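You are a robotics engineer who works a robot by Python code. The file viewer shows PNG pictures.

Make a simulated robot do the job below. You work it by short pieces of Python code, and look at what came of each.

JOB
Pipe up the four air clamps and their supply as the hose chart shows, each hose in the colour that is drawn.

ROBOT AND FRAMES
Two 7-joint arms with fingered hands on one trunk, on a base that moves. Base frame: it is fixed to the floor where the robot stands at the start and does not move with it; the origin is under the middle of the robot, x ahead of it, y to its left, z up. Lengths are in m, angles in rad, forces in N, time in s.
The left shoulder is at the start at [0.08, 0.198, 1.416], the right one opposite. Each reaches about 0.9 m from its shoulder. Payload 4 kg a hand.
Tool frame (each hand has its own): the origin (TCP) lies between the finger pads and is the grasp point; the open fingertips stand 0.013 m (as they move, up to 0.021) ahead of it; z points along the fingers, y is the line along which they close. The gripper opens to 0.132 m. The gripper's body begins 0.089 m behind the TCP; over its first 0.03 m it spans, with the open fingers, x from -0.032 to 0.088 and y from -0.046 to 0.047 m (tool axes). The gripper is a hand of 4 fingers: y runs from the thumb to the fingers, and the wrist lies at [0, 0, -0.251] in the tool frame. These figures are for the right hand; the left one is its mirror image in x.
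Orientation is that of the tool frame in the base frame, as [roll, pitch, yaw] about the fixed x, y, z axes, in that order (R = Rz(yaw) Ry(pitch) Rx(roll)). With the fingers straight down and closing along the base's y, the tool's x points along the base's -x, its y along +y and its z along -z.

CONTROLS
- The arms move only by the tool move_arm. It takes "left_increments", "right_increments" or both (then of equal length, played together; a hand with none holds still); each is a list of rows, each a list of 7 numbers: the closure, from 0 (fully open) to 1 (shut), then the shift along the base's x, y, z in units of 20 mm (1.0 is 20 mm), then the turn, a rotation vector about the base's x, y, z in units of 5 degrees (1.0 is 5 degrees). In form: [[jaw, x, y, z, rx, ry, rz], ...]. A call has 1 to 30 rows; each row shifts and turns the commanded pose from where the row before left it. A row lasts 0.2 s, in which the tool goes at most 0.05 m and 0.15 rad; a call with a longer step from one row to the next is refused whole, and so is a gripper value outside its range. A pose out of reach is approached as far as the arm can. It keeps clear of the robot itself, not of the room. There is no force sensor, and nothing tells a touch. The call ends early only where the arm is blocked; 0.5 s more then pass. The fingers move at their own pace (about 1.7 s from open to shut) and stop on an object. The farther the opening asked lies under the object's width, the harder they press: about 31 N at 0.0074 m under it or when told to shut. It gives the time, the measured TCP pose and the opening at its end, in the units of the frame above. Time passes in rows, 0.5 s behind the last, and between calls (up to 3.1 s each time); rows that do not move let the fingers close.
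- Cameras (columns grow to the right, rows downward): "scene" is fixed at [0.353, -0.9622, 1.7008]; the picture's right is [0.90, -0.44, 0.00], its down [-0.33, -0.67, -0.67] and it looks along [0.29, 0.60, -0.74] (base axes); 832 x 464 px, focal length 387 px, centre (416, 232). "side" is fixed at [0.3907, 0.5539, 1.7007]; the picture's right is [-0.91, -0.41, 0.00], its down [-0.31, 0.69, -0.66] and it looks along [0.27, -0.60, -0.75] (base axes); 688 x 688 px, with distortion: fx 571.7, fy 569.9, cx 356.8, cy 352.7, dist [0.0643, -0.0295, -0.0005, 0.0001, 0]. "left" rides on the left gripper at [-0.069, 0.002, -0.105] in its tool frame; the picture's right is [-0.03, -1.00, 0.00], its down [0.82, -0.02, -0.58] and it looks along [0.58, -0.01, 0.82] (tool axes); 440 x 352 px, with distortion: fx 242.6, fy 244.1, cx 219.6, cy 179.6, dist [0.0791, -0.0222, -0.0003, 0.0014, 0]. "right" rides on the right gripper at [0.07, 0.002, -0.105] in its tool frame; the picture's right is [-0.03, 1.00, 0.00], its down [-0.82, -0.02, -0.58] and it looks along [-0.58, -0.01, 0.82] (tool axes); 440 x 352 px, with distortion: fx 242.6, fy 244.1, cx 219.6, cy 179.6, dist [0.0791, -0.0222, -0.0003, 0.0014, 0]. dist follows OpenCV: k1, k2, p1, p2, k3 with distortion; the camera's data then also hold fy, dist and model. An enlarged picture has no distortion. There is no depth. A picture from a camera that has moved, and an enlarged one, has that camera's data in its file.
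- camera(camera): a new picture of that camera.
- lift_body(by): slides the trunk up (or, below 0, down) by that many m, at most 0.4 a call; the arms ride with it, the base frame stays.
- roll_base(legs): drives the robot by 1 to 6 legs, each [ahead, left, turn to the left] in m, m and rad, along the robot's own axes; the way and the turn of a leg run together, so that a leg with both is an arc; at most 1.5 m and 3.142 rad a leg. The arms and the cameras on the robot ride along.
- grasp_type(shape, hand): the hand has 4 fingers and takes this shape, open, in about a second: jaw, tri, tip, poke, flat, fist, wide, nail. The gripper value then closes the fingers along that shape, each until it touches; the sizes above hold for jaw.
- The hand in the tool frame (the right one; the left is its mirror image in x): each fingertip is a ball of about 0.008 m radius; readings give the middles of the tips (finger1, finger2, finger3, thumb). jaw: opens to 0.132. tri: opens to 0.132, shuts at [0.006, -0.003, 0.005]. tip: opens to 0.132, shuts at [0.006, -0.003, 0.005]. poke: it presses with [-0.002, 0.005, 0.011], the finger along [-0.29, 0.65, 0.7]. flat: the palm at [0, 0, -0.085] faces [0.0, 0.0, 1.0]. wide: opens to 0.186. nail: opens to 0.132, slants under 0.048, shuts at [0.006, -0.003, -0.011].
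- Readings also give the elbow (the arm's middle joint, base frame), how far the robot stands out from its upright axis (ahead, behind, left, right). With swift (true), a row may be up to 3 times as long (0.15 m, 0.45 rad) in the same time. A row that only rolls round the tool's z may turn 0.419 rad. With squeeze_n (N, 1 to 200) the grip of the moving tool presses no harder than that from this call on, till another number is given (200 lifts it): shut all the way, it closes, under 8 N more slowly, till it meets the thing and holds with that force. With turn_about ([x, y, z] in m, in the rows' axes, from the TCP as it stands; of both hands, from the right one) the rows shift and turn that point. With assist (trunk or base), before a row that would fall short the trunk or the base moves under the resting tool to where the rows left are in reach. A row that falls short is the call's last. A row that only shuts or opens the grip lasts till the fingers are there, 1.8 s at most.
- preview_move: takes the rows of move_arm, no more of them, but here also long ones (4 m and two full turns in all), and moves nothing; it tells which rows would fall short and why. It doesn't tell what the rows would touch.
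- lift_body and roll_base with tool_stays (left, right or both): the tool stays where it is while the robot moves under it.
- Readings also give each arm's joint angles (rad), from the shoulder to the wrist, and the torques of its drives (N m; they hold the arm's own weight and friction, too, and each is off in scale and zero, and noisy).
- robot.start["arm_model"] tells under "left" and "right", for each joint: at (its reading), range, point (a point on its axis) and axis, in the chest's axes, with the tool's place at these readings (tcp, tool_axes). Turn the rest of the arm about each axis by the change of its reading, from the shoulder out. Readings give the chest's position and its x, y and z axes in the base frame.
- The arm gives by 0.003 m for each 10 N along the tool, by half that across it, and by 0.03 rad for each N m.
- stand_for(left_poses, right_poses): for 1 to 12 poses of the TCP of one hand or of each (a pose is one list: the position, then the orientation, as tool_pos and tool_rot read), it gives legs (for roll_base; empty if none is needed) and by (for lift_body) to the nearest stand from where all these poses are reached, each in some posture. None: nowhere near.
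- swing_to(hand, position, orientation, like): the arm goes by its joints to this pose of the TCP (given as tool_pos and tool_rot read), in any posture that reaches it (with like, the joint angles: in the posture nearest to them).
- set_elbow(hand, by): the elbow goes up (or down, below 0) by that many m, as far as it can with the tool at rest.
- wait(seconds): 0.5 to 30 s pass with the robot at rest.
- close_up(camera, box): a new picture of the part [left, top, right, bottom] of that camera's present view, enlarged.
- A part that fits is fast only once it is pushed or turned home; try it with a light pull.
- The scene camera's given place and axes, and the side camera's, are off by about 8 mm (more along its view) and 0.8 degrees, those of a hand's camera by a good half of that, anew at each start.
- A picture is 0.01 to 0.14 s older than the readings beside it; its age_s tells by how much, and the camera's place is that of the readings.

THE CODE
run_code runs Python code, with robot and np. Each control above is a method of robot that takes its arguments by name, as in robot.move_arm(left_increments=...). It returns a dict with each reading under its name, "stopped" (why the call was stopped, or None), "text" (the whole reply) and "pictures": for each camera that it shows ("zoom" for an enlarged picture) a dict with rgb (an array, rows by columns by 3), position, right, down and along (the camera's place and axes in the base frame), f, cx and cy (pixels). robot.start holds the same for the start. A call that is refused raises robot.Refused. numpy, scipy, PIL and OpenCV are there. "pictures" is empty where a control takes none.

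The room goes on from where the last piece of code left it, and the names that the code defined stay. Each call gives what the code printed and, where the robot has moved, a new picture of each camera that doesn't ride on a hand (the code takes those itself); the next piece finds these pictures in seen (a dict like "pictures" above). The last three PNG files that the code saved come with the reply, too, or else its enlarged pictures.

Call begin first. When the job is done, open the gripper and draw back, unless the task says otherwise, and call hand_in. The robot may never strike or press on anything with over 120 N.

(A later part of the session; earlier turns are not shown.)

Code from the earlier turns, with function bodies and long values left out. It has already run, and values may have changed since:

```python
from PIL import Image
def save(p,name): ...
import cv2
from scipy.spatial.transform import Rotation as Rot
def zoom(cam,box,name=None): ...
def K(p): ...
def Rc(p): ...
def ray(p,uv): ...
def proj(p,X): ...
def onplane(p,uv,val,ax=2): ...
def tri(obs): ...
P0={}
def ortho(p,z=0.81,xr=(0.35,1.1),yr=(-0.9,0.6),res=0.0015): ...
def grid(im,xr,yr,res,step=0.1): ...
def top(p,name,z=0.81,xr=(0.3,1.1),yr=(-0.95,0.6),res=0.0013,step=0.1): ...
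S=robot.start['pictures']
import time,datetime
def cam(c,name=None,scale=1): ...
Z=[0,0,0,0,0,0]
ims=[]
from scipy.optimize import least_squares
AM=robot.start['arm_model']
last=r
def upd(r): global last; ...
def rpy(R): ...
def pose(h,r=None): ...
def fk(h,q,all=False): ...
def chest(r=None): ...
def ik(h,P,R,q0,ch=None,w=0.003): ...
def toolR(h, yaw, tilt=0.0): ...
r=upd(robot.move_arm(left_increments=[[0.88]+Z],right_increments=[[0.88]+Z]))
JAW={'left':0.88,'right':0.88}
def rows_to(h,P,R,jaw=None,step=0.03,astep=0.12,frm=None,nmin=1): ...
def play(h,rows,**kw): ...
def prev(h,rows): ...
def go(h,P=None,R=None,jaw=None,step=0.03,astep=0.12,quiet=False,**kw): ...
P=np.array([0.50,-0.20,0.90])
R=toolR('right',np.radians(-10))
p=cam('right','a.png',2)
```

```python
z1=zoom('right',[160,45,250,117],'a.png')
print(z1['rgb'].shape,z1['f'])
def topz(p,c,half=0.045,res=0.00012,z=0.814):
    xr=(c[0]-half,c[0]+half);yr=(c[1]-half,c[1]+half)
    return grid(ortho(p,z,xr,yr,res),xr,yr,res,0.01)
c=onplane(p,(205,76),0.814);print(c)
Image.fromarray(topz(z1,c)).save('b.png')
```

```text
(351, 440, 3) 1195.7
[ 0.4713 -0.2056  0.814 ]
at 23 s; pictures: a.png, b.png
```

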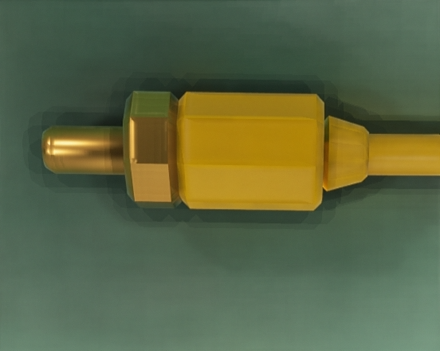

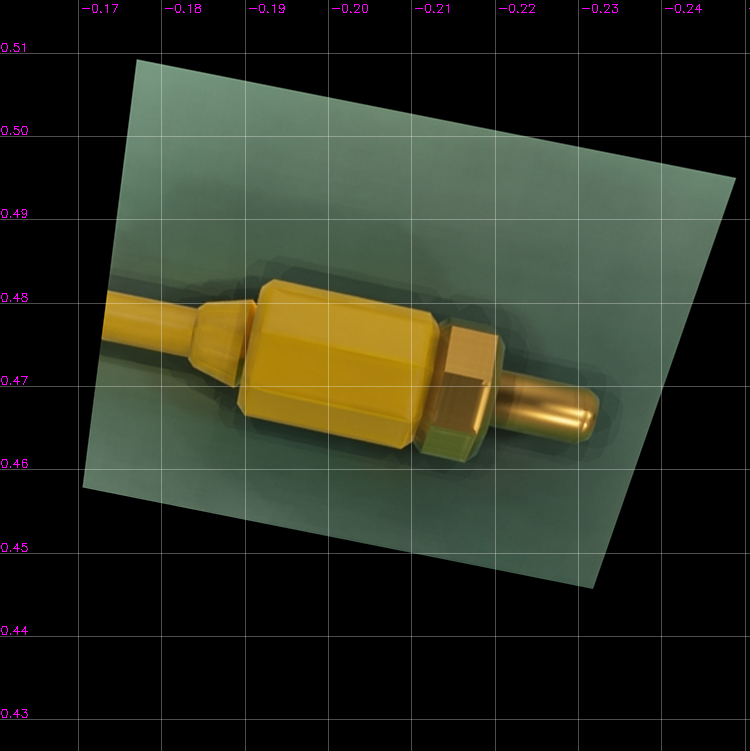

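```python
zoom('scene',[330,330,650,464],'a.png')
YAW=-0.105
nrm=np.array([np.cos(YAW),np.sin(YAW),0]);lat=np.array([-np.sin(YAW),np.cos(YAW),0])
def chest_at(x,y,th,z):
    return np.array([x,y,z]),Rot.from_euler('z',th).as_matrix()
q0=np.array(last['right_joint angles'])
for bx,bz in [(0.15,1.3),(0.2,1.3),(0.25,1.3),(0.25,1.2),(0.3,1.3),(0.3,1.4)]:
    out=[]
    for k in ['C4F','C3F','4B','1B','OUT','C2F','C1F']:
        q,e=ik('right',P0[k]-nrm*0.036,toolR('right',YAW),q0,chest_at(bx,0.0,YAW,bz))
        out.append(round(e,3))
    print(bx,bz,out)
print(robot.stand_for(right_poses=[list(P0[k]-nrm*0.036)+list(rpy(toolR('right',YAW))) for k in ['C4F','1B']])['text'])
```

```text
0.15 1.3 [np.float64(0.068), np.float64(0.038), np.float64(0.022), np.float64(0.03), np.float64(0.06), np.float64(0.108), np.float64(0.161)]
0.2 1.3 [np.float64(0.036), np.float64(0.004), np.float64(0.0), np.float64(0.0), np.float64(0.024), np.float64(0.073), np.float64(0.128)]
0.25 1.3 [np.float64(0.004), np.float64(0.0), np.float64(0.0), np.float64(0.0), np.float64(0.0), np.float64(0.04), np.float64(0.097)]
0.25 1.2 [np.float64(0.0), np.float64(0.0), np.float64(0.0), np.float64(0.0), np.float64(0.0), np.float64(0.023), np.float64(0.081)]
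0.3 1.3 [np.float64(0.0), np.float64(0.0), np.float64(0.0), np.float64(0.0), np.float64(0.0), np.float64(0.007), np.float64(0.067)]
0.3 1.4 [np.float64(0.004), np.float64(0.0), np.float64(0.0), np.float64(0.0), np.float64(0.0), np.float64(0.036), np.float64(0.094)]
legs: [[0.375, -0.075, 0.0]]
by: -0.1
at 23 s; pictures: scene, side, a.png
```

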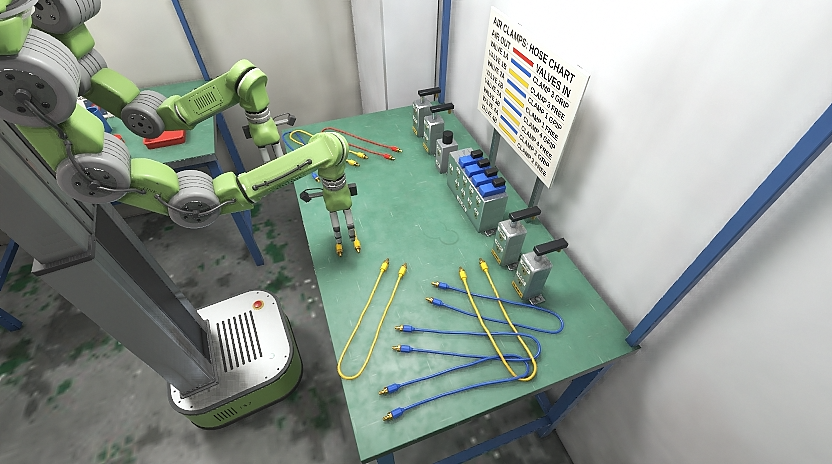

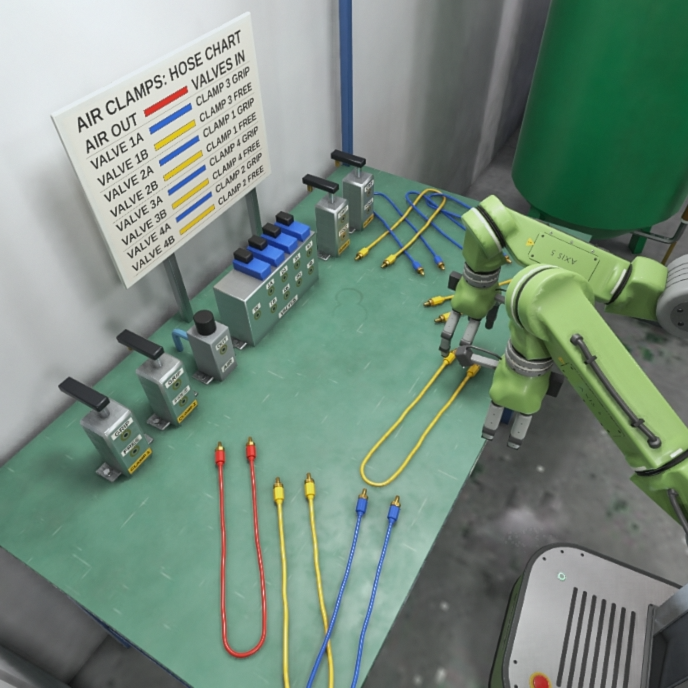

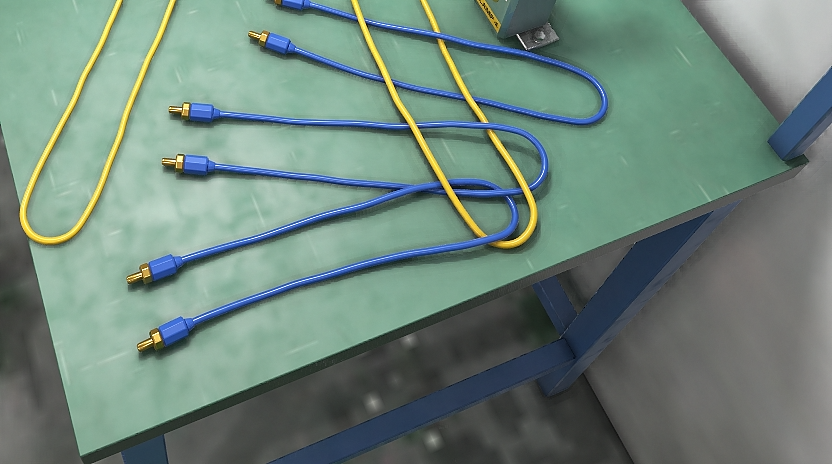

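```python
go('right',np.array([0.48,-0.25,1.02]),toolR('right',0))
p0,R0=pose('left')
print(last['left_joint angles'])
for sgn in (1,-1):
    rows=[[0.3,0,0,0,0,0,sgn*180/5/27]]*27
    print(sgn,prev('left',rows)['text'])
```

```text
right at [ 0.4802 -0.2498  1.0204] err [0.2 0.2 0.4] rot err [ 0.2631 -0.001  -0.435 ] q [0.134, -0.244, 1.1, 1.148, 2.025, 2.669, 0.323]
[-0.496, -0.365, 0.892, 1.489, 1.983, 2.71, -2.232]
1 every row is in reach
left fingertips at the last pose, as now bent (base frame): [[0.368, 0.017, 0.982], [0.404, 0.017, 0.982], [0.404, 0.047, 0.982], [0.368, 0.048, 0.982]]
-1 left hand would fall short: row 11, 12, 13, 14, 15, 16, 17, 18, 19, 20, 21, 22, 23, 24, 25, 26, 27 (row 11: joint 3, 7 at its end (1 is at the shoulder); short by 0.001 m and 0.087 rad; another posture of the arm reaches the last pose; with assist the robot looks for a place from which the rows are in reach)
left fingertips at the last pose, as now bent (base frame): [[0.368, 0.017, 0.982], [0.404, 0.017, 0.982], [0.404, 0.047, 0.982], [0.368, 0.048, 0.982]]
at 25 s; pictures: scene, side
```

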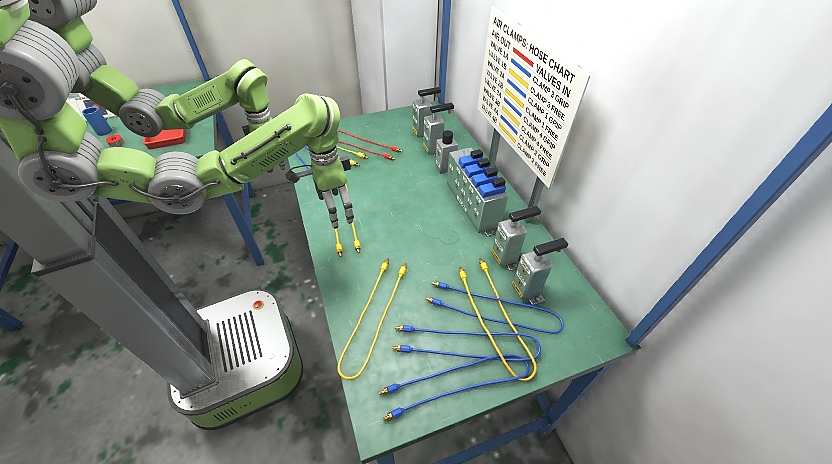

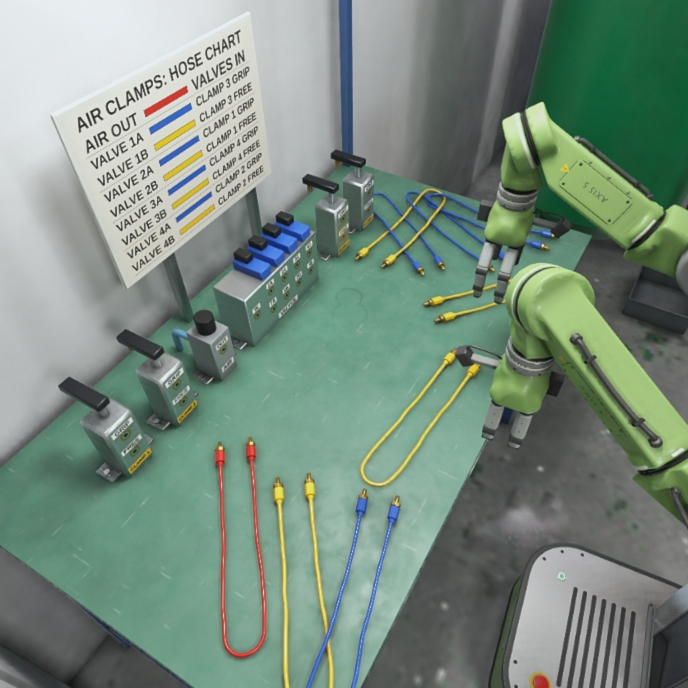

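```python
play('left',[[0.0,0,0,0,0,0,180/5/14]]*14)
P=np.array([0.25,0.22,0.85]);R=toolR('left',0)
print(prev('left',rows_to('left',P,R))['text'])
go('left',np.array([0.27,0.2,0.98]),R)
go('left',P,R)
p=cam('left');Image.fromarray(p['rgb'][::-1,::-1]).resize((880,704),Image.LANCZOS).save('a.png')
```

```text
every row is in reach
left fingertips at the last pose, as now bent (base frame): [[0.231, 0.145, 0.844], [0.267, 0.145, 0.844], [0.268, 0.293, 0.844], [0.232, 0.293, 0.845]]
left at [0.2694 0.1978 0.9789] err [-0.6 -2.2 -1.1] rot err [-0.0913 -0.      0.0573] q [0.009, -0.904, 0.819, 2.009, 2.168, 2.491, 0.586]
left at [0.251  0.2222 0.8544] err [1.  2.2 4.4] rot err [-0.0914  0.1145  0.1147] q [0.143, -0.716, 0.36, 1.97, 2.492, 1.977, 0.778]
at 32 s; pictures: scene, side, a.png
```

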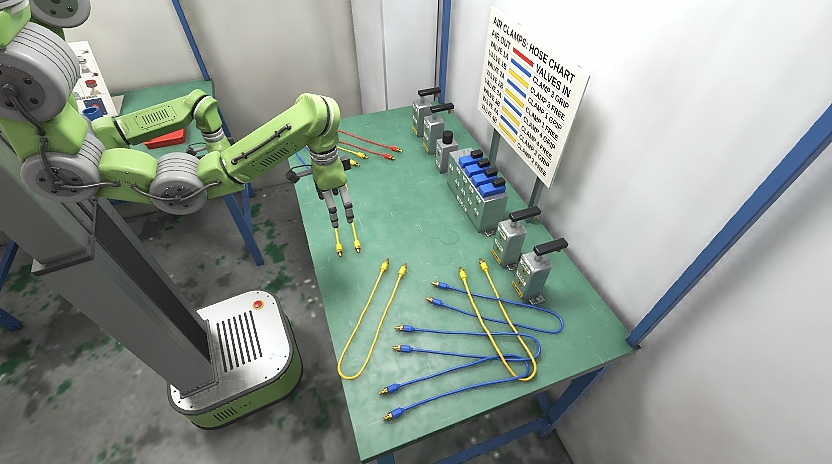

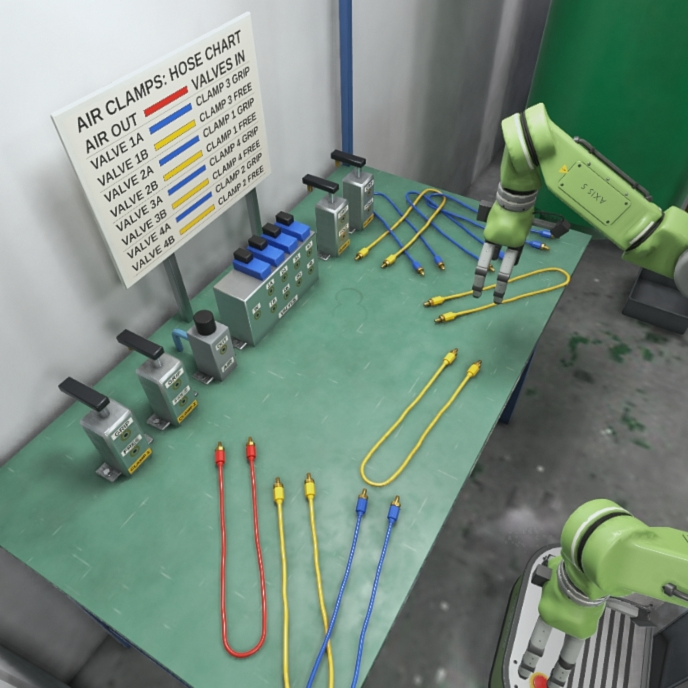

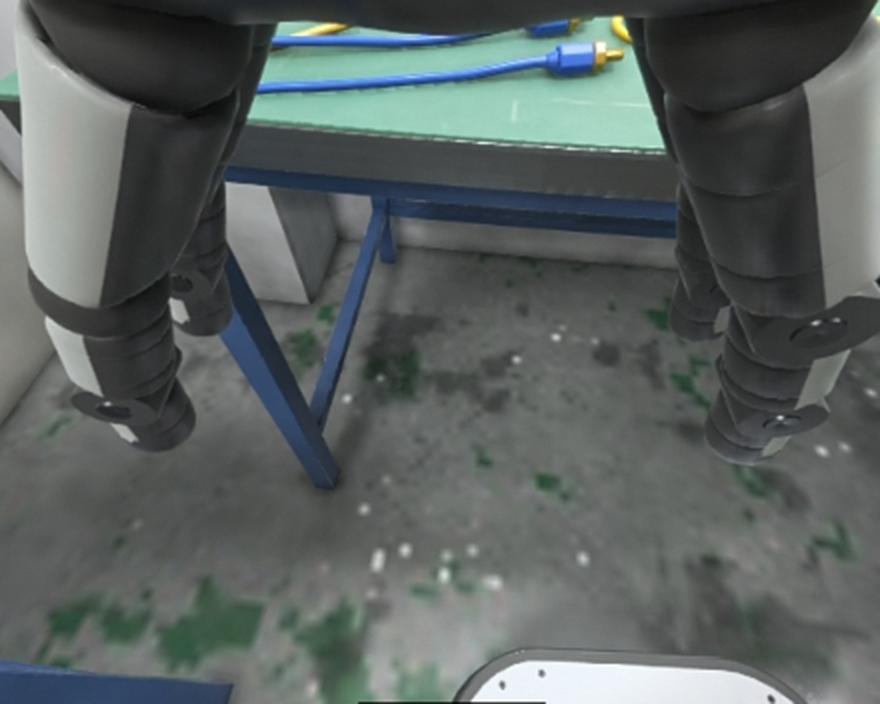

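```python
print('left leg',onplane(p,(439-325/2,351-485/2),0.0))
print('column',onplane(S['scene'],(218,378),0.3),onplane(S['scene'],(205,335),0.3),'base',onplane(S['scene'],(292,352),0.3),onplane(S['scene'],(185,412),0.3))
go('left',np.array([0.27,0.22,1.0]),toolR('left',0))
go('left',np.array([0.36,0.27,1.08]),toolR('left',0))
go('right',np.array([0.40,-0.25,1.08]),toolR('right',0))
r=upd(robot.roll_base(legs=[[0,0,-0.105],[0.28,-0.05,0]]))
print(r['text'])
```

```text
left leg [0.5098 0.4534 0.    ]
column [-0.0519 -0.1558  0.3   ] [-0.0749  0.0442  0.3   ] base [ 0.2141 -0.176   0.3   ] [-0.1692 -0.2286  0.3   ]
left at [0.2712 0.2182 1.0002] err [ 1.2 -1.8  0.2] rot err [-0.0344 -0.1145 -0.4011] q [0.106, -0.929, 0.922, 2.035, 1.958, 2.74, 0.274]
left at [0.2725 0.2193 1.0002] err [-87.5 -50.7 -79.8] rot err [-0.0913  0.0003 -0.4011] q [0.113, -0.932, 0.932, 2.026, 1.957, 2.744, 0.265]
right at [ 0.4105 -0.2475  1.0752] err [10.5  2.5 -4.8] rot err [-0.3777 -0.0576  0.0911] q [0.152, -0.691, 1.59, 1.166, 1.824, 2.88, 0.103]
time: 38.1
left_tool_pos: [0.5675, 0.1097, 1.0005]
left_tool_rot: [-3.135, -0.001, -0.11]
left_gripper_width: 0.1322
left_shape: jaw
left_fingertips: [[-0.0173, 0.0746, 0.0062], [0.0177, 0.0744, 0.0066], [0.0178, -0.0741, 0.0056], [-0.0183, -0.0744, 0.0052]]
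left_joint angles: [0.103, -0.925, 0.92, 2.033, 1.955, 2.735, 0.278]
left_joint torques: [-0.29, -1.24, 8.54, 5.95, -0.17, 0.06, -0.28]
left_elbow: [0.2774, 0.1083, 1.149]
right_tool_pos: [0.6565, -0.3709, 1.0742]
right_tool_rot: [-3.139, -0.005, 3.039]
right_gripper_width: 0.091
right_shape: jaw
right_fingertips: [[0.0178, 0.0539, 0.0057], [-0.0186, 0.0543, 0.006], [-0.0177, -0.0543, 0.0064], [0.018, -0.0538, 0.0043]]
right_joint angles: [0.152, -0.689, 1.592, 1.162, 1.822, 2.88, 0.101]
right_joint torques: [0.67, 5.97, 12.8, 6.63, -0.04, 0.19, 0.13]
right_elbow: [0.379, -0.2982, 1.2139]
trunk travel left (down, up): [-0.828, 0.012]
robot x, y, heading: [0.2728, -0.0792, -0.101]
stands out: [0.462, 0.275, 0.302, 0.324]
chest position: [0.2767, -0.0808, 1.4198]
chest axes: [[0.9945, -0.1049, -0.0021], [0.1049, 0.9945, 0.0002], [0.002, -0.0004, 1.0]]
at 38 s; pictures: scene, side
```

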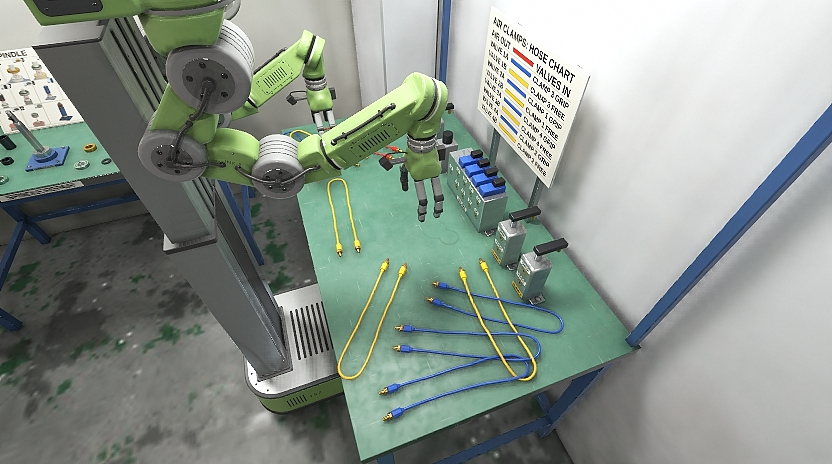

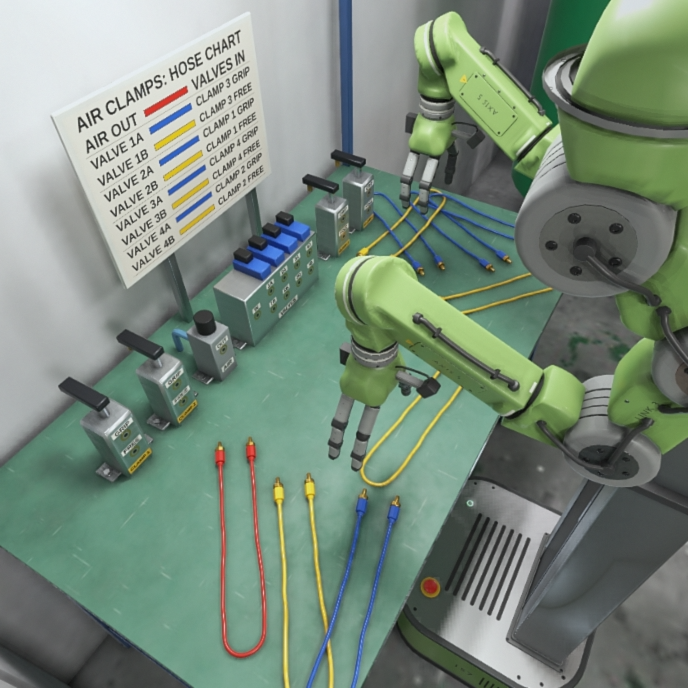

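```python
def upd(r):
    global last
    last=r
    if r.get('stopped'): print('STOPPED:',r['stopped'])
    t=r['text']
    for ln in t.split('\n'):
        if 'short' in ln or 'block' in ln or 'bump' in ln: print('!!',ln)
    return r
def showcam(h,name='a.png',scale=2):
    p=cam(h);Image.fromarray(p['rgb'][::-1,::-1]).resize((440*scale,352*scale),Image.LANCZOS).save(name);return p
RV=toolR('right',YAW)
go('right',np.array([0.72,-0.26,0.98]),RV,jaw=0.0)
go('right',np.array([0.78,-0.235,0.875]),RV)
p=showcam('right')
uv=proj(p,P0['3B']);print(uv)
z=zoom('right',[uv[0]-37,uv[1]-30,uv[0]+37,uv[1]+30]);Image.fromarray(z['rgb'][::-1,::-1]).resize((880,704),Image.LANCZOS).save('b.png')
print(last['text'])
```

```text
right at [ 0.7194 -0.259   0.9806] err [-0.6  1.   0.6] rot err [-0.0908  0.0095  0.0233] q [-0.173, -0.325, 1.075, 1.173, 2.164, 2.485, 0.766]
right at [ 0.7802 -0.2363  0.8755] err [ 0.2 -1.3  0.5] rot err [-0.0278  0.0605  0.0234] q [-0.216, 0.061, 0.599, 0.991, 2.464, 2.023, 1.11]
[214.2439 270.1216]
time: 42.0
left_tool_pos: [0.5662, 0.1086, 0.9999]
left_tool_rot: [-3.136, 0.0, -0.112]
left_gripper_width: 0.1322
left_shape: jaw
left_fingertips: [[-0.0173, 0.0746, 0.0062], [0.0177, 0.0744, 0.0066], [0.0178, -0.0741, 0.0056], [-0.0183, -0.0744, 0.0052]]
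left_joint angles: [0.103, -0.932, 0.925, 2.035, 1.953, 2.738, 0.276]
left_joint torques: [-0.06, -1.36, 8.25, 6.13, -0.11, 0.01, -0.27]
left_elbow: [0.2751, 0.1097, 1.1529]
right_tool_pos: [0.7802, -0.2363, 0.8755]
right_tool_rot: [-3.141, -0.001, 3.037]
right_gripper_width: 0.132
right_shape: jaw
right_fingertips: [[0.018, 0.0736, 0.0063], [-0.0179, 0.074, 0.0056], [-0.0192, -0.0739, 0.0059], [0.0179, -0.0749, 0.0045]]
right_joint angles: [-0.216, 0.061, 0.599, 0.991, 2.464, 2.023, 1.11]
right_joint torques: [0.71, 12.8, 11.75, 6.72, 0.06, 0.18, 0.18]
right_elbow: [0.4716, -0.2676, 1.1379]
right joints allow a turn about the tool's z of: [1.92, -4.189]
trunk travel left (down, up): [-0.828, 0.012]
robot x, y, heading: [0.2728, -0.0791, -0.101]
stands out: [0.576, 0.275, 0.303, 0.278]
chest position: [0.276, -0.0792, 1.417]
chest axes: [[0.9945, -0.105, -0.0014], [0.105, 0.9945, -0.0003], [0.0014, 0.0001, 1.0]]
at 42 s; pictures: scene, side, a.png, b.png
```

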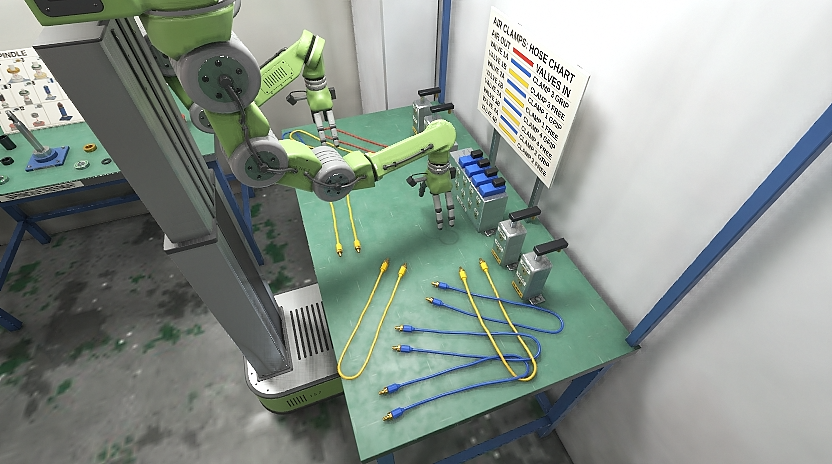

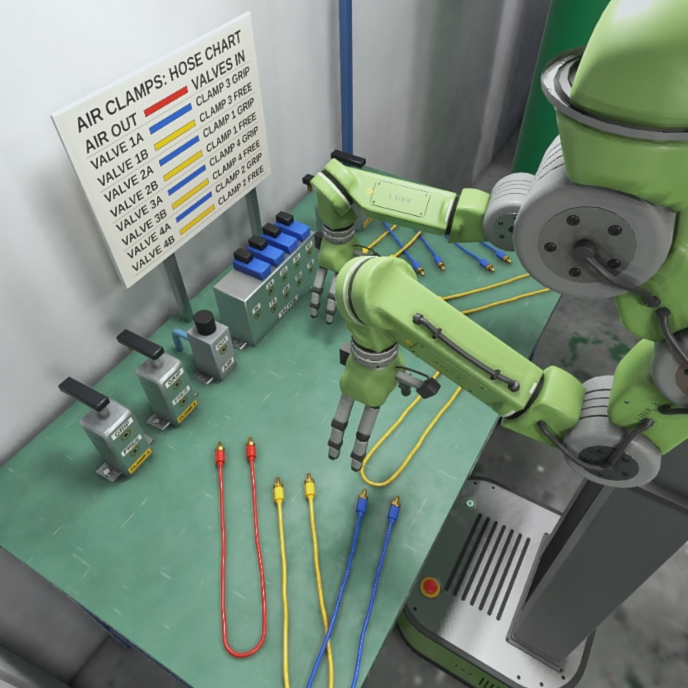

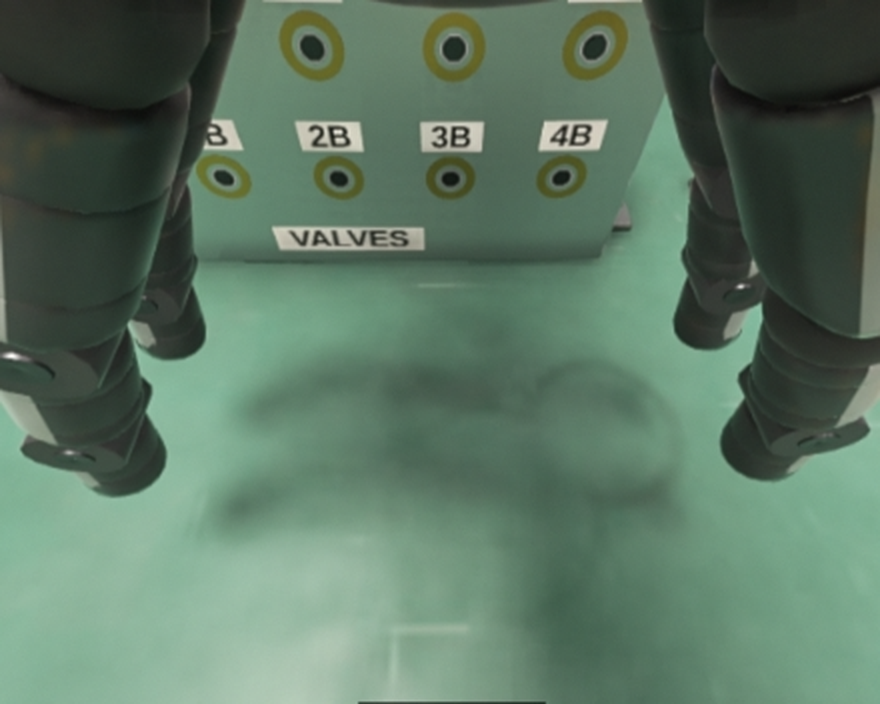

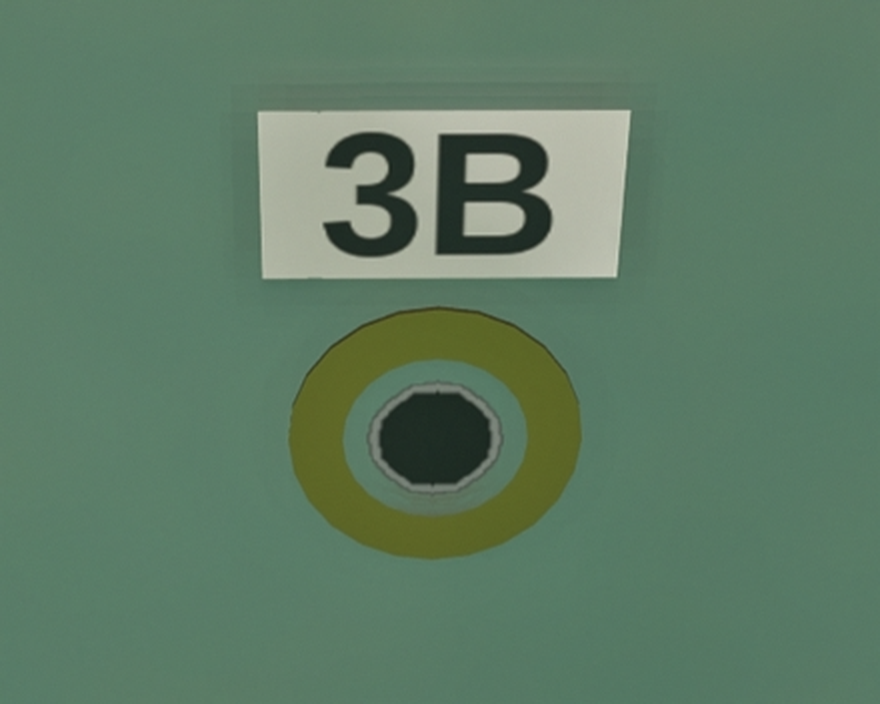

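```python
CAL={'left':np.zeros(6),'right':np.zeros(6),'scene':np.zeros(6),'side':np.zeros(6)}
def fix(p,c,d=None):
    d=CAL[c] if d is None else d
    q=dict(p);R=Rc(p)
    u,_,vt=np.linalg.svd(R);R=u@vt
    q['position']=np.array(p['position'])+d[:3]@R
    R2=Rot.from_rotvec(d[3:]).as_matrix()@R
    q['right'],q['down'],q['along']=R2
    return q
UP=np.array([0,0,1.])
def rect(p,c,eu,ev,hu,hv,res):
    us=np.arange(-hu,hu+res/2,res);vs=np.arange(-hv,hv+res/2,res)
    U,V=np.meshgrid(us,vs)
    X=c+U[...,None]*eu+V[...,None]*ev
    uv=proj_fast(p,X.reshape(-1,3)).reshape(U.shape+(2,)).astype(np.float32)
    im=cv2.remap(p['rgb'],uv[...,0],uv[...,1],cv2.INTER_LINEAR)
    return im,us,vs
def proj_fast(p,P):
    c=(P-p['position'])@Rc(p).T
    x=c[:,0]/c[:,2];y=c[:,1]/c[:,2]
    d=p.get('dist',None)
    if d is not None:
        r2=x*x+y*y;k=1+d[0]*r2+d[1]*r2*r2
        x,y=x*k+2*d[2]*x*y+d[3]*(r2+2*x*x),y*k+d[2]*(r2+2*y*y)+2*d[3]*x*y
    return np.c_[p['f']*x+p['cx'],p.get('fy',p['f'])*y+p['cy']]
SIZE={'left':(440,352),'right':(440,352),'scene':(832,464),'side':(688,688)}
def zoom_at(c,X,half=0.02,p=None,minw=None):
    p=p or cam(c)
    pf=fix(p,c);uv=proj(pf,X);W,H=SIZE[c]
    dist=(np.array(X)-pf['position'])@pf['along']
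    if dist<=0.02 or not(0<uv[0]<W and 0<uv[1]<H): return None
    hh=max(half/dist*p['f'],H/12 if minw is None else minw);hw=hh*W/H
    b=[max(0,uv[0]-hw),max(0,uv[1]-hh),min(W,uv[0]+hw),min(H,uv[1]+hh)]
    return zoom(c,[float(x) for x in b])
def ring_fit(im,us,vs):
    f=im.astype(float)+1
    # olive ring: blue is low against green
    m=((f[...,2]/f[...,1]<0.55)&(f[...,1]>25)).astype(np.uint8)
    m=cv2.morphologyEx(m,cv2.MORPH_OPEN,np.ones((3,3),np.uint8))
    res=us[1]-us[0]
    yy,xx=np.mgrid[-130:131,-130:131]*res
    rr=np.hypot(xx,yy)
    ker=((rr>0.0068)&(rr<0.0102)).astype(np.float32)-1.0*((rr<0.006)|((rr>0.011)&(rr<0.0128)))
    sc=cv2.filter2D(m.astype(np.float32),-1,ker.astype(np.float32),borderType=cv2.BORDER_CONSTANT)/ker.clip(0).sum()
    j,i=np.unravel_index(sc.argmax(),sc.shape)
    c=np.array([us[i],vs[j]]);score=sc.max()
    cs,_=cv2.findContours(m,cv2.RETR_LIST,cv2.CHAIN_APPROX_NONE)
    if not cs: return None
    pts=np.vstack([k[:,0] for k in cs]);pts=np.c_[us[pts[:,0]],vs[pts[:,1]]]
    r=np.linalg.norm(pts-c,axis=1)
    a=pts[abs(r-0.0105)<0.0012];b=pts[abs(r-0.0066)<0.0012]
    if len(a)<150: return None
    def g(x): return np.r_[np.linalg.norm(a-x[:2],axis=1)-x[2],np.linalg.norm(b-x[:2],axis=1)-x[3]]*1000
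    s=least_squares(g,[c[0],c[1],0.0105,0.0066],loss='cauchy',f_scale=0.15,x_scale=1e-3)
    return s.x,score,np.median(abs(s.fun))
def see_port(c,k,p=None,X=None):
    X=PORT[k] if X is None else X
    z=zoom_at(c,X,0.022,p)
    if z is None: return None
    zf=fix(z,c)
    im,us,vs=rect(zf,X,-lat,-UP,0.022,0.022,0.0001)
    o=ring_fit(im,us,vs)
    if o is None: return None
    x,score,e=o
    Xm=X-lat*x[0]-UP*x[1]
    return dict(k=k,X=Xm,uv=proj(zf,Xm),z=z,score=score,e=e,rad=x[2:],im=im,c=c)
PORT={k:v.copy() for k,v in P0.items() if k[:3] not in('tip','cor')}
OBS=[]
def survey(c,keys,minscore=0.75,verbose=True):
    p=cam(c);out=[]
    for k in keys:
        o=see_port(c,k,p)
        if o is None: continue
        if verbose: print('  ',k,(o['X']-PORT[k])*1000,'score %.2f e %.2f'%(o['score'],o['e']),o['rad']*1000)
        if o['score']>minscore:
            o['view']=last['time'];out.append(o)
    return out
VK=['IN','1A','1B','2A','2B','3A','3B','4A','4B']
t=time.time()
o=survey('right',VK);OBS+=o
print(time.time()-t)
Image.fromarray(np.hstack([x['im'] for x in o[:3]])).save('a.png')
```

```text
1B [ 0.1888  1.7918 -5.8356] score 1.00 e 0.05 [10.5627  6.8343]
   2A [ 0.0987  0.9368 -5.7796] score 0.99 e 0.04 [10.639   6.8632]
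   2B [ 0.0743  0.7055 -6.7137] score 1.00 e 0.05 [10.5986  6.8527]
   3A [-0.0245 -0.2326 -6.1089] score 0.99 e 0.04 [10.6768  6.8843]
   3B [ 0.0091  0.0866 -7.5872] score 0.99 e 0.05 [10.6197  6.8749]
   4A [-0.1711 -1.6236 -7.095 ] score 0.99 e 0.04 [10.677   6.8797]
   4B [-0.0847 -0.8038 -8.5841] score 0.99 e 0.05 [10.6397  6.8667]
7.2561564445495605
at 42 s; pictures: a.png
```

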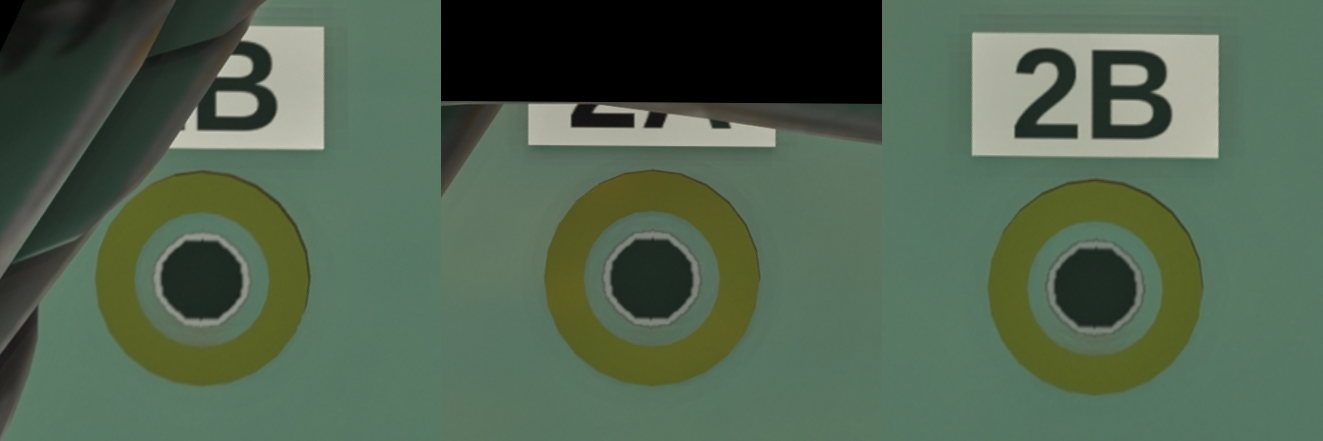

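```python
def rollR(R,ang,axis=nrm): return Rot.from_rotvec(axis*ang).as_matrix()@R
d=np.radians
views=[((0.82,-0.235,0.87),0,0,0),((0.77,-0.15,0.89),-30,20,0),((0.76,-0.31,0.89),28,20,0),((0.81,-0.235,0.91),0,35,0),
       ((0.71,-0.23,0.90),0,25,0),((0.78,-0.24,0.90),0,20,22),((0.78,-0.22,0.90),0,20,-22),((0.82,-0.19,0.90),0,5,0)]
for P,yw,tl,rl in views:
    R=rollR(toolR('right',YAW+d(yw),d(tl)),d(rl))
    go('right',np.array(P),R)
    upd(robot.wait(seconds=0.5))
    o=survey('right',VK,verbose=False);OBS+=o;print([x['k'] for x in o])
```

```text
right at [ 0.8192 -0.2341  0.8687] err [-0.8  0.9 -1.3] rot err [-0.2499  0.1412  0.1382] q [-0.211, 0.257, 0.482, 0.843, 2.517, 1.925, 1.157]
['2A', '2B', '3A', '3B', '4B']
right at [ 0.7703 -0.1488  0.8916] err [0.3 1.2 1.6] rot err [-0.1347 -0.6056  0.1489] q [-0.576, -0.054, 0.55, 1.208, 2.238, 1.855, 2.066]
['1A', '1B', '2A', '2B', '3A', '3B', '4A', '4B']
right at [ 0.7594 -0.3102  0.8896] err [-0.6 -0.2 -0.4] rot err [ 0.0858  0.1617 -0.4134] q [0.059, -0.293, 0.653, 1.363, 2.8, 1.71, 0.51]
['IN', '1A', '1B', '2A', '2B', '3A', '3B', '4A', '4B']
right at [ 0.8106 -0.2347  0.9104] err [0.6 0.3 0.4] rot err [-0.5189  0.2767 -0.242 ] q [-0.304, -0.272, 0.541, 1.452, 2.564, 1.349, 1.52]
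['1A', '1B', '2A', '2B', '3A', '3B', '4A', '4B']
right at [ 0.7084 -0.2302  0.9007] err [-1.6 -0.2  0.7] rot err [ 0.3756 -0.1938  0.0358] q [-0.34, -0.511, 0.613, 1.641, 2.534, 1.576, 1.452]
['1A', '1B', '2A', '2B', '3A', '3B', '4A', '4B']
!! right hand out of reach, approached as far as the arm can: row 3 (row 3: joint 5 at its end (1 is at the shoulder); short by 0.005 m and 0.017 rad)
right at [ 0.7588 -0.236   0.898 ] err [-21.2   4.   -2. ] rot err [-6.9491 -1.0205 -0.412 ] q [-0.098, -0.319, 0.553, 1.548, 2.861, 1.644, 1.225]
['1A', '1B', '2A', '2B', '3A', '3B', '4A', '4B']
right at [ 0.7804 -0.2195  0.9003] err [0.4 0.5 0.3] rot err [0.0148 0.3265 0.2423] q [-0.513, -0.084, 0.581, 1.216, 2.032, 1.918, 1.354]
['1A', '1B', '2A', '2B', '3A', '3B', '4A', '4B']
right at [ 0.8206 -0.1905  0.8992] err [ 0.6 -0.5 -0.8] rot err [-0.1134 -0.2029 -0.3286] q [-0.312, 0.182, 0.52, 1.021, 2.447, 2.005, 1.22]
['1A', '1B', '2A', '2B', '3A', '3B']
at 58 s; pictures: scene, side, 168_zoom.png, 169_zoom.png, 170_zoom.png
```

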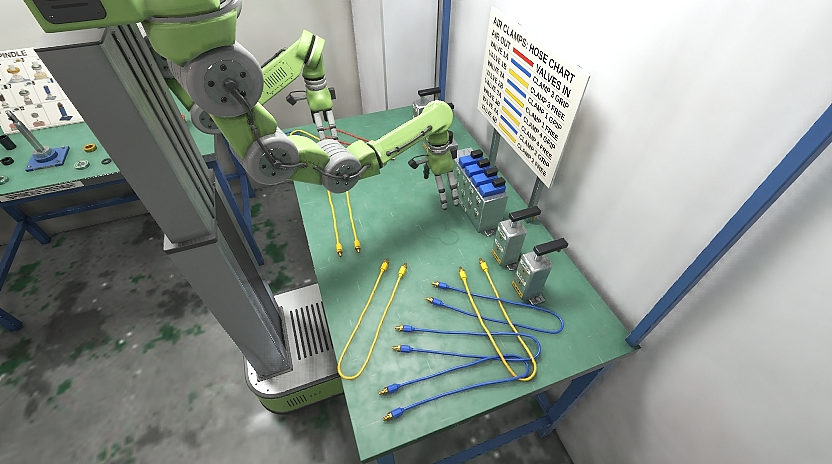

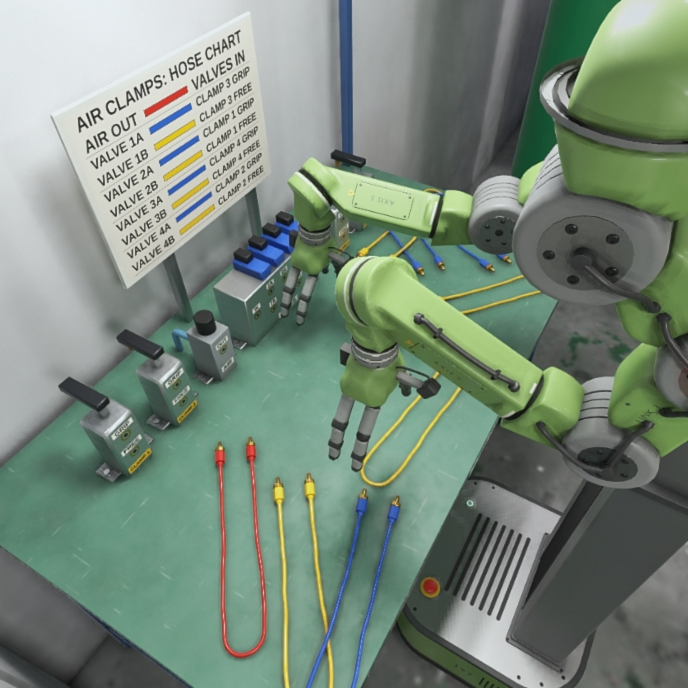

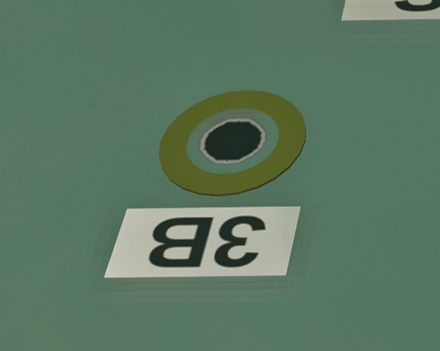

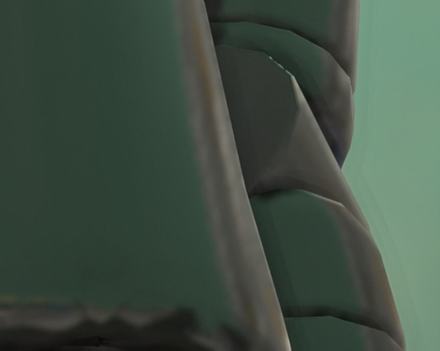

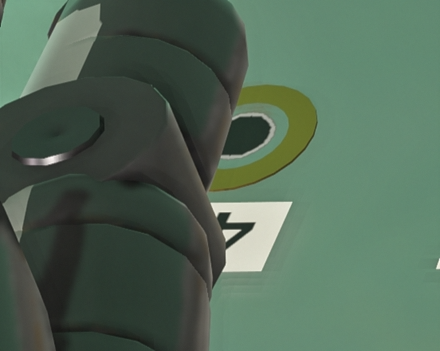

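```python
def bundle(obs,cams,sig_t=0.0004,sig_r=0.0012,verbose=True):
    keys=sorted({o['k'] for o in obs});vw=sorted({(o['c'],o['view']) for o in obs if o['c'] in('left','right')})
    nk,nc,nv=len(keys),len(cams),len(vw)
    def unpack(x):
        return {k:x[3*i:3*i+3] for i,k in enumerate(keys)},{c:x[3*nk+6*i:3*nk+6*i+6] for i,c in enumerate(cams)},{v:x[3*nk+6*nc+6*i:3*nk+6*nc+6*i+6] for i,v in enumerate(vw)}
    pre=[]
    for o in obs:
        z=o['z'];R=Rc(z);u,_,vt=np.linalg.svd(R);pre.append((np.array(z['position']),u@vt,np.array([(o['uv'][0]-z['cx'])/z['f'],(o['uv'][1]-z['cy'])/z.get('fy',z['f'])])))
    def f(x):
        Pk,Cc,Vv=unpack(x);res=[]
        for o,(pos,R,n) in zip(obs,pre):
            dd=Cc.get(o['c'],CAL[o['c']])+Vv.get((o['c'],o['view']),0)
            c=Rot.from_rotvec(dd[3:]).apply(R@(Pk[o['k']]-pos)-dd[:3])
            res+=list((c[:2]/c[2]-n)*c[2]/(0.0001 if o['c'] in('left','right') else 0.0003))
        for v in vw: res+=list(Vv[v][:3]/sig_t)+list(Vv[v][3:]/sig_r)
        for c in cams: res+=list(Cc[c][:3]/0.008)+list(Cc[c][3:]/0.012)
        for k in keys: res+=list((Pk[k]-PORT[k])/0.03)
        return np.array(res)
    x0=np.r_[np.concatenate([PORT[k] for k in keys]),np.concatenate([CAL[c] for c in cams]) if cams else [],np.zeros(6*nv)]
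    s=least_squares(f,x0,x_scale=1e-3,loss='soft_l1',f_scale=3)
    Pk,Cc,Vv=unpack(s.x)
    cov=np.linalg.inv(s.jac.T@s.jac);sd=np.sqrt(np.diag(cov))
    if verbose:
        print('rms',np.sqrt(np.mean(s.fun[:2*len(obs)]**2)))
        for i,c in enumerate(cams): print(c,Cc[c]*1000,'sd',sd[3*nk+6*i:3*nk+6*i+6]*1000)
        for i,k in enumerate(keys): print(k,Pk[k],sd[3*i:3*i+3]*1000)
        print('view rms',np.sqrt(np.mean(np.array(list(Vv.values()))**2,0))*1000)
    return Pk,Cc,Vv
Pk,Cc,Vv=bundle(OBS,['right'])
for v in Vv: print(v,Vv[v]*1000)
Image.new('RGB',(8,8)).save('a.png')
```

```text
rms 0.21757738681510677
right [ 2.6795  5.4357  1.6427 -6.8927  4.0653  0.9454] sd [0.8522 0.7192 0.9772 1.7967 2.0624 2.9388]
1A [ 0.9023 -0.1577  0.9016] [0.6474 0.7028 0.7728]
1B [ 0.9024 -0.1577  0.8514] [0.6515 0.6792 0.743 ]
2A [ 0.8969 -0.2046  0.9016] [0.6029 0.6885 0.7547]
2B [ 0.8971 -0.2046  0.8513] [0.6148 0.6596 0.7227]
3A [ 0.8916 -0.2514  0.9015] [0.5993 0.6967 0.756 ]
3B [ 0.8917 -0.2515  0.8513] [0.6103 0.6686 0.7233]
4A [ 0.8863 -0.2983  0.9015] [0.6368 0.724  0.7767]
4B [ 0.8864 -0.2984  0.8513] [0.6364 0.7041 0.7452]
IN [ 0.9048 -0.1102  0.8778] [20.7594 20.1765  7.9572]
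view rms [0.3894 0.4159 0.8048 0.5815 0.6161 0.5779]
('right', 42.0) [ 0.5221  0.5192  1.2884  0.1121 -0.2139  0.9115]
('right', 43.4) [ 0.1367 -0.2177 -0.4125 -0.3001 -0.3106 -0.3469]
('right', 45.4) [ 0.5052 -0.2871  0.0552 -0.4126 -0.8943  0.497 ]
('right', 48.3) [-0.3107  0.4051  0.3581  0.7865  0.6857 -0.146 ]
('right', 50.3) [-0.6402  0.1065 -0.8117  0.1096  1.1115 -0.0833]
('right', 52.1) [ 0.0211  0.2849 -0.7791  0.9305 -0.1828 -0.3024]
('right', 53.9) [ 0.365   0.0153 -0.4882  0.0468 -0.71    0.8544]
('right', 56.0) [-0.3148 -0.0079  1.5367 -0.2443  0.467  -0.5184]
('right', 57.8) [-0.281  -0.9489 -0.0501 -1.1007  0.1119 -0.8303]
at 58 s; pictures: a.png
```

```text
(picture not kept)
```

```python
CAL['right']=Cc['right'].copy()
for k in VK[1:]: PORT[k]=Pk[k].copy()
YAW=-0.113
nrm=np.array([np.cos(YAW),np.sin(YAW),0]);lat=np.array([-np.sin(YAW),np.cos(YAW),0])
RV=toolR('right',YAW)
go('right',np.array([0.74,-0.25,0.90]),RV)
upd(robot.move_arm(right_increments=[[0.88]+Z]));JAW['right']=0.88
print(last['right_fingertips'])
p=fix(cam('right'),'right');Pt,Rt=pose('right')
ims=[]
for xx in (0.018,-0.018):
    im,us,vs=rect(p,Pt+Rt@np.array([xx,0,-0.03]),-Rt[:,1],Rt[:,2],0.07,0.055,0.0002)
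    im=im.copy();im=np.clip(im.astype(float)*1.6,0,255).astype(np.uint8)
    for u in np.arange(-0.07,0.0701,0.01):
        i=int(round((u+0.07)/0.0002));cv2.line(im,(i,0),(i,im.shape[0]),(255,255,255),1)
    for v in np.arange(-0.08,0.0251,0.01):
        j=int(round((v+0.085)/0.0002));cv2.line(im,(0,j),(im.shape[1],j),(255,255,255),1)
    for t_ in last['right_fingertips']:
        if abs(t_[0]-xx)<0.005: cv2.circle(im,(int((-t_[1]+0.07)/0.0002),int((t_[2]+0.085)/0.0002)),40,(255,0,0),1)
    for s_ in(-0.047,0.047): cv2.circle(im,(int((s_+0.07)/0.0002),int((0.005+0.085)/0.0002)),42,(255,255,0),2)
    ims.append(im)
Image.fromarray(np.hstack(ims)).save('a.png')
```

```text
right at [ 0.738  -0.251   0.9023] err [-2.  -1.   2.3] rot err [ 0.0907 -0.0102  0.1379] q [-0.19, -0.126, 0.705, 1.213, 2.339, 2.244, 0.962]
[[0.0188, 0.01, 0.0041], [-0.0179, 0.0107, 0.0039], [-0.018, -0.0108, 0.004], [0.018, -0.0128, 0.0038]]
at 62 s; pictures: scene, side, a.png
```

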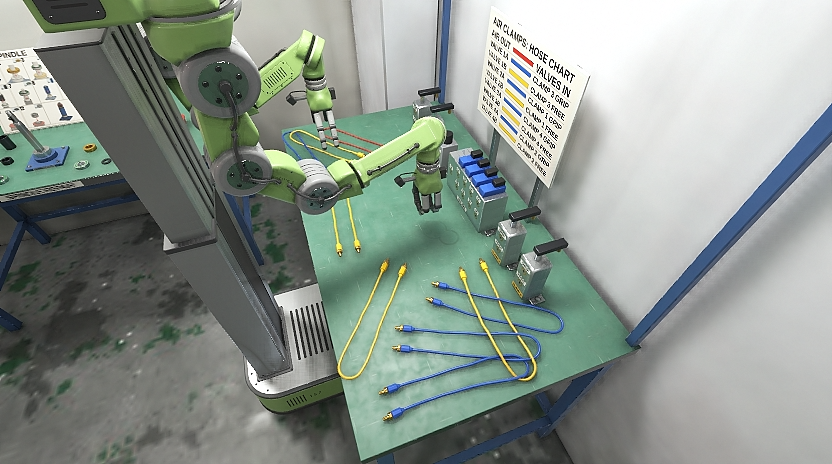

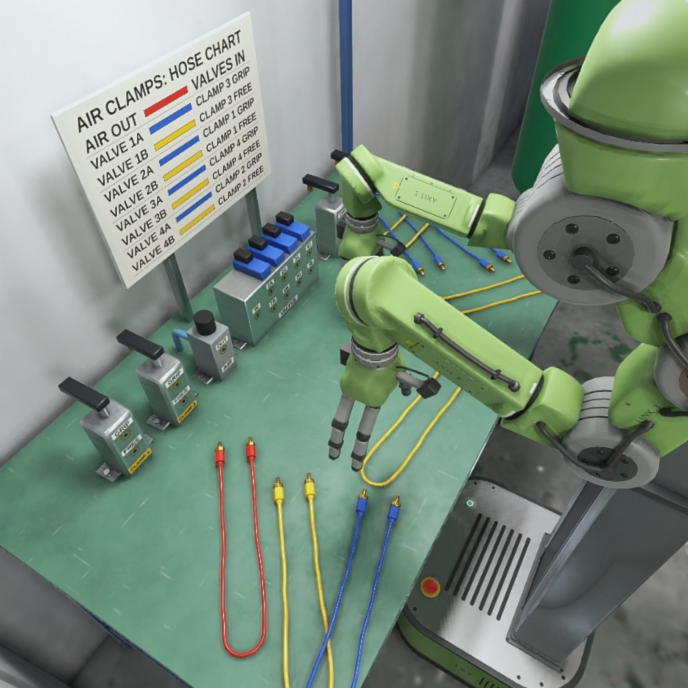

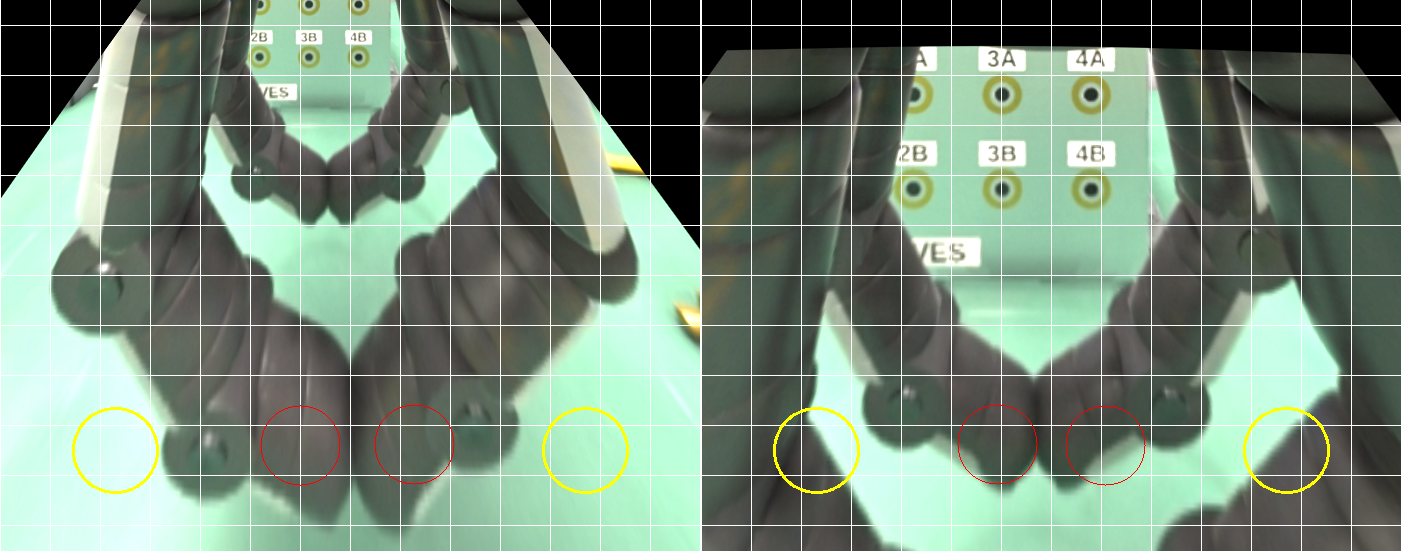

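```python
def finger_view(h='right',xs=(0.028,-0.008),name='a.png'):
    p=fix(cam(h),h);Pt,Rt=pose(h);sg=1 if h=='right' else -1
    ims=[]
    for xx in xs:
        im,us,vs=rect(p,Pt+Rt@np.array([sg*xx,0,-0.03]),-sg*Rt[:,1],Rt[:,2],0.07,0.055,0.0002)
        im=im.copy();im=np.clip(im.astype(float)*1.6,0,255).astype(np.uint8)
        for u in np.arange(-0.07,0.0701,0.01):
            i=int(round((u+0.07)/0.0002));cv2.line(im,(i,0),(i,im.shape[0]),(255,255,255),1)
        for v in np.arange(-0.08,0.0251,0.01):
            j=int(round((v+0.085)/0.0002));cv2.line(im,(0,j),(im.shape[1],j),(255,255,255),1)
        for t_ in last[h+'_fingertips']:
            if abs(sg*t_[0]-xx)<0.012: cv2.circle(im,(int((-sg*t_[1]+0.07)/0.0002),int((t_[2]+0.085)/0.0002)),40,(255,0,0),1)
        for s_ in(-0.047,0.047): cv2.circle(im,(int((s_+0.07)/0.0002),int((0.005+0.085)/0.0002)),42,(255,255,0),2)
        ims.append(im)
    Image.fromarray(np.hstack(ims)).save(name)
for i in range(2):
    upd(robot.wait(seconds=0.5));print(last['right_fingertips'],last['right_gripper_width'])
finger_view()
p=fix(cam('right'),'right');Pt,Rt=pose('right')
im=np.clip(cv2.resize(p['rgb'],None,fx=3,fy=3,interpolation=cv2.INTER_CUBIC)*1.5,0,255).astype(np.uint8)
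for t_ in last['right_fingertips']:
    X=Pt+Rt@np.array(t_);uv=proj(p,X);rad=0.008*p['f']/((X-p['position'])@p['along'])
    cv2.circle(im,(int(uv[0]*3+1),int(uv[1]*3+1)),int(rad*3),(255,0,0),1)
Image.fromarray(im[::-1,::-1][300:850,300:1020]).save('b.png')
```

```text
[[0.018, 0.0152, 0.0055], [-0.0181, 0.0161, 0.0053], [-0.0177, -0.0152, 0.0054], [0.0176, -0.0156, 0.0056]] 0.0149
[[0.018, 0.0152, 0.0055], [-0.0181, 0.0161, 0.0053], [-0.0177, -0.0152, 0.0054], [0.0176, -0.0156, 0.0056]] 0.0149
at 63 s; pictures: scene, side, a.png, b.png
```

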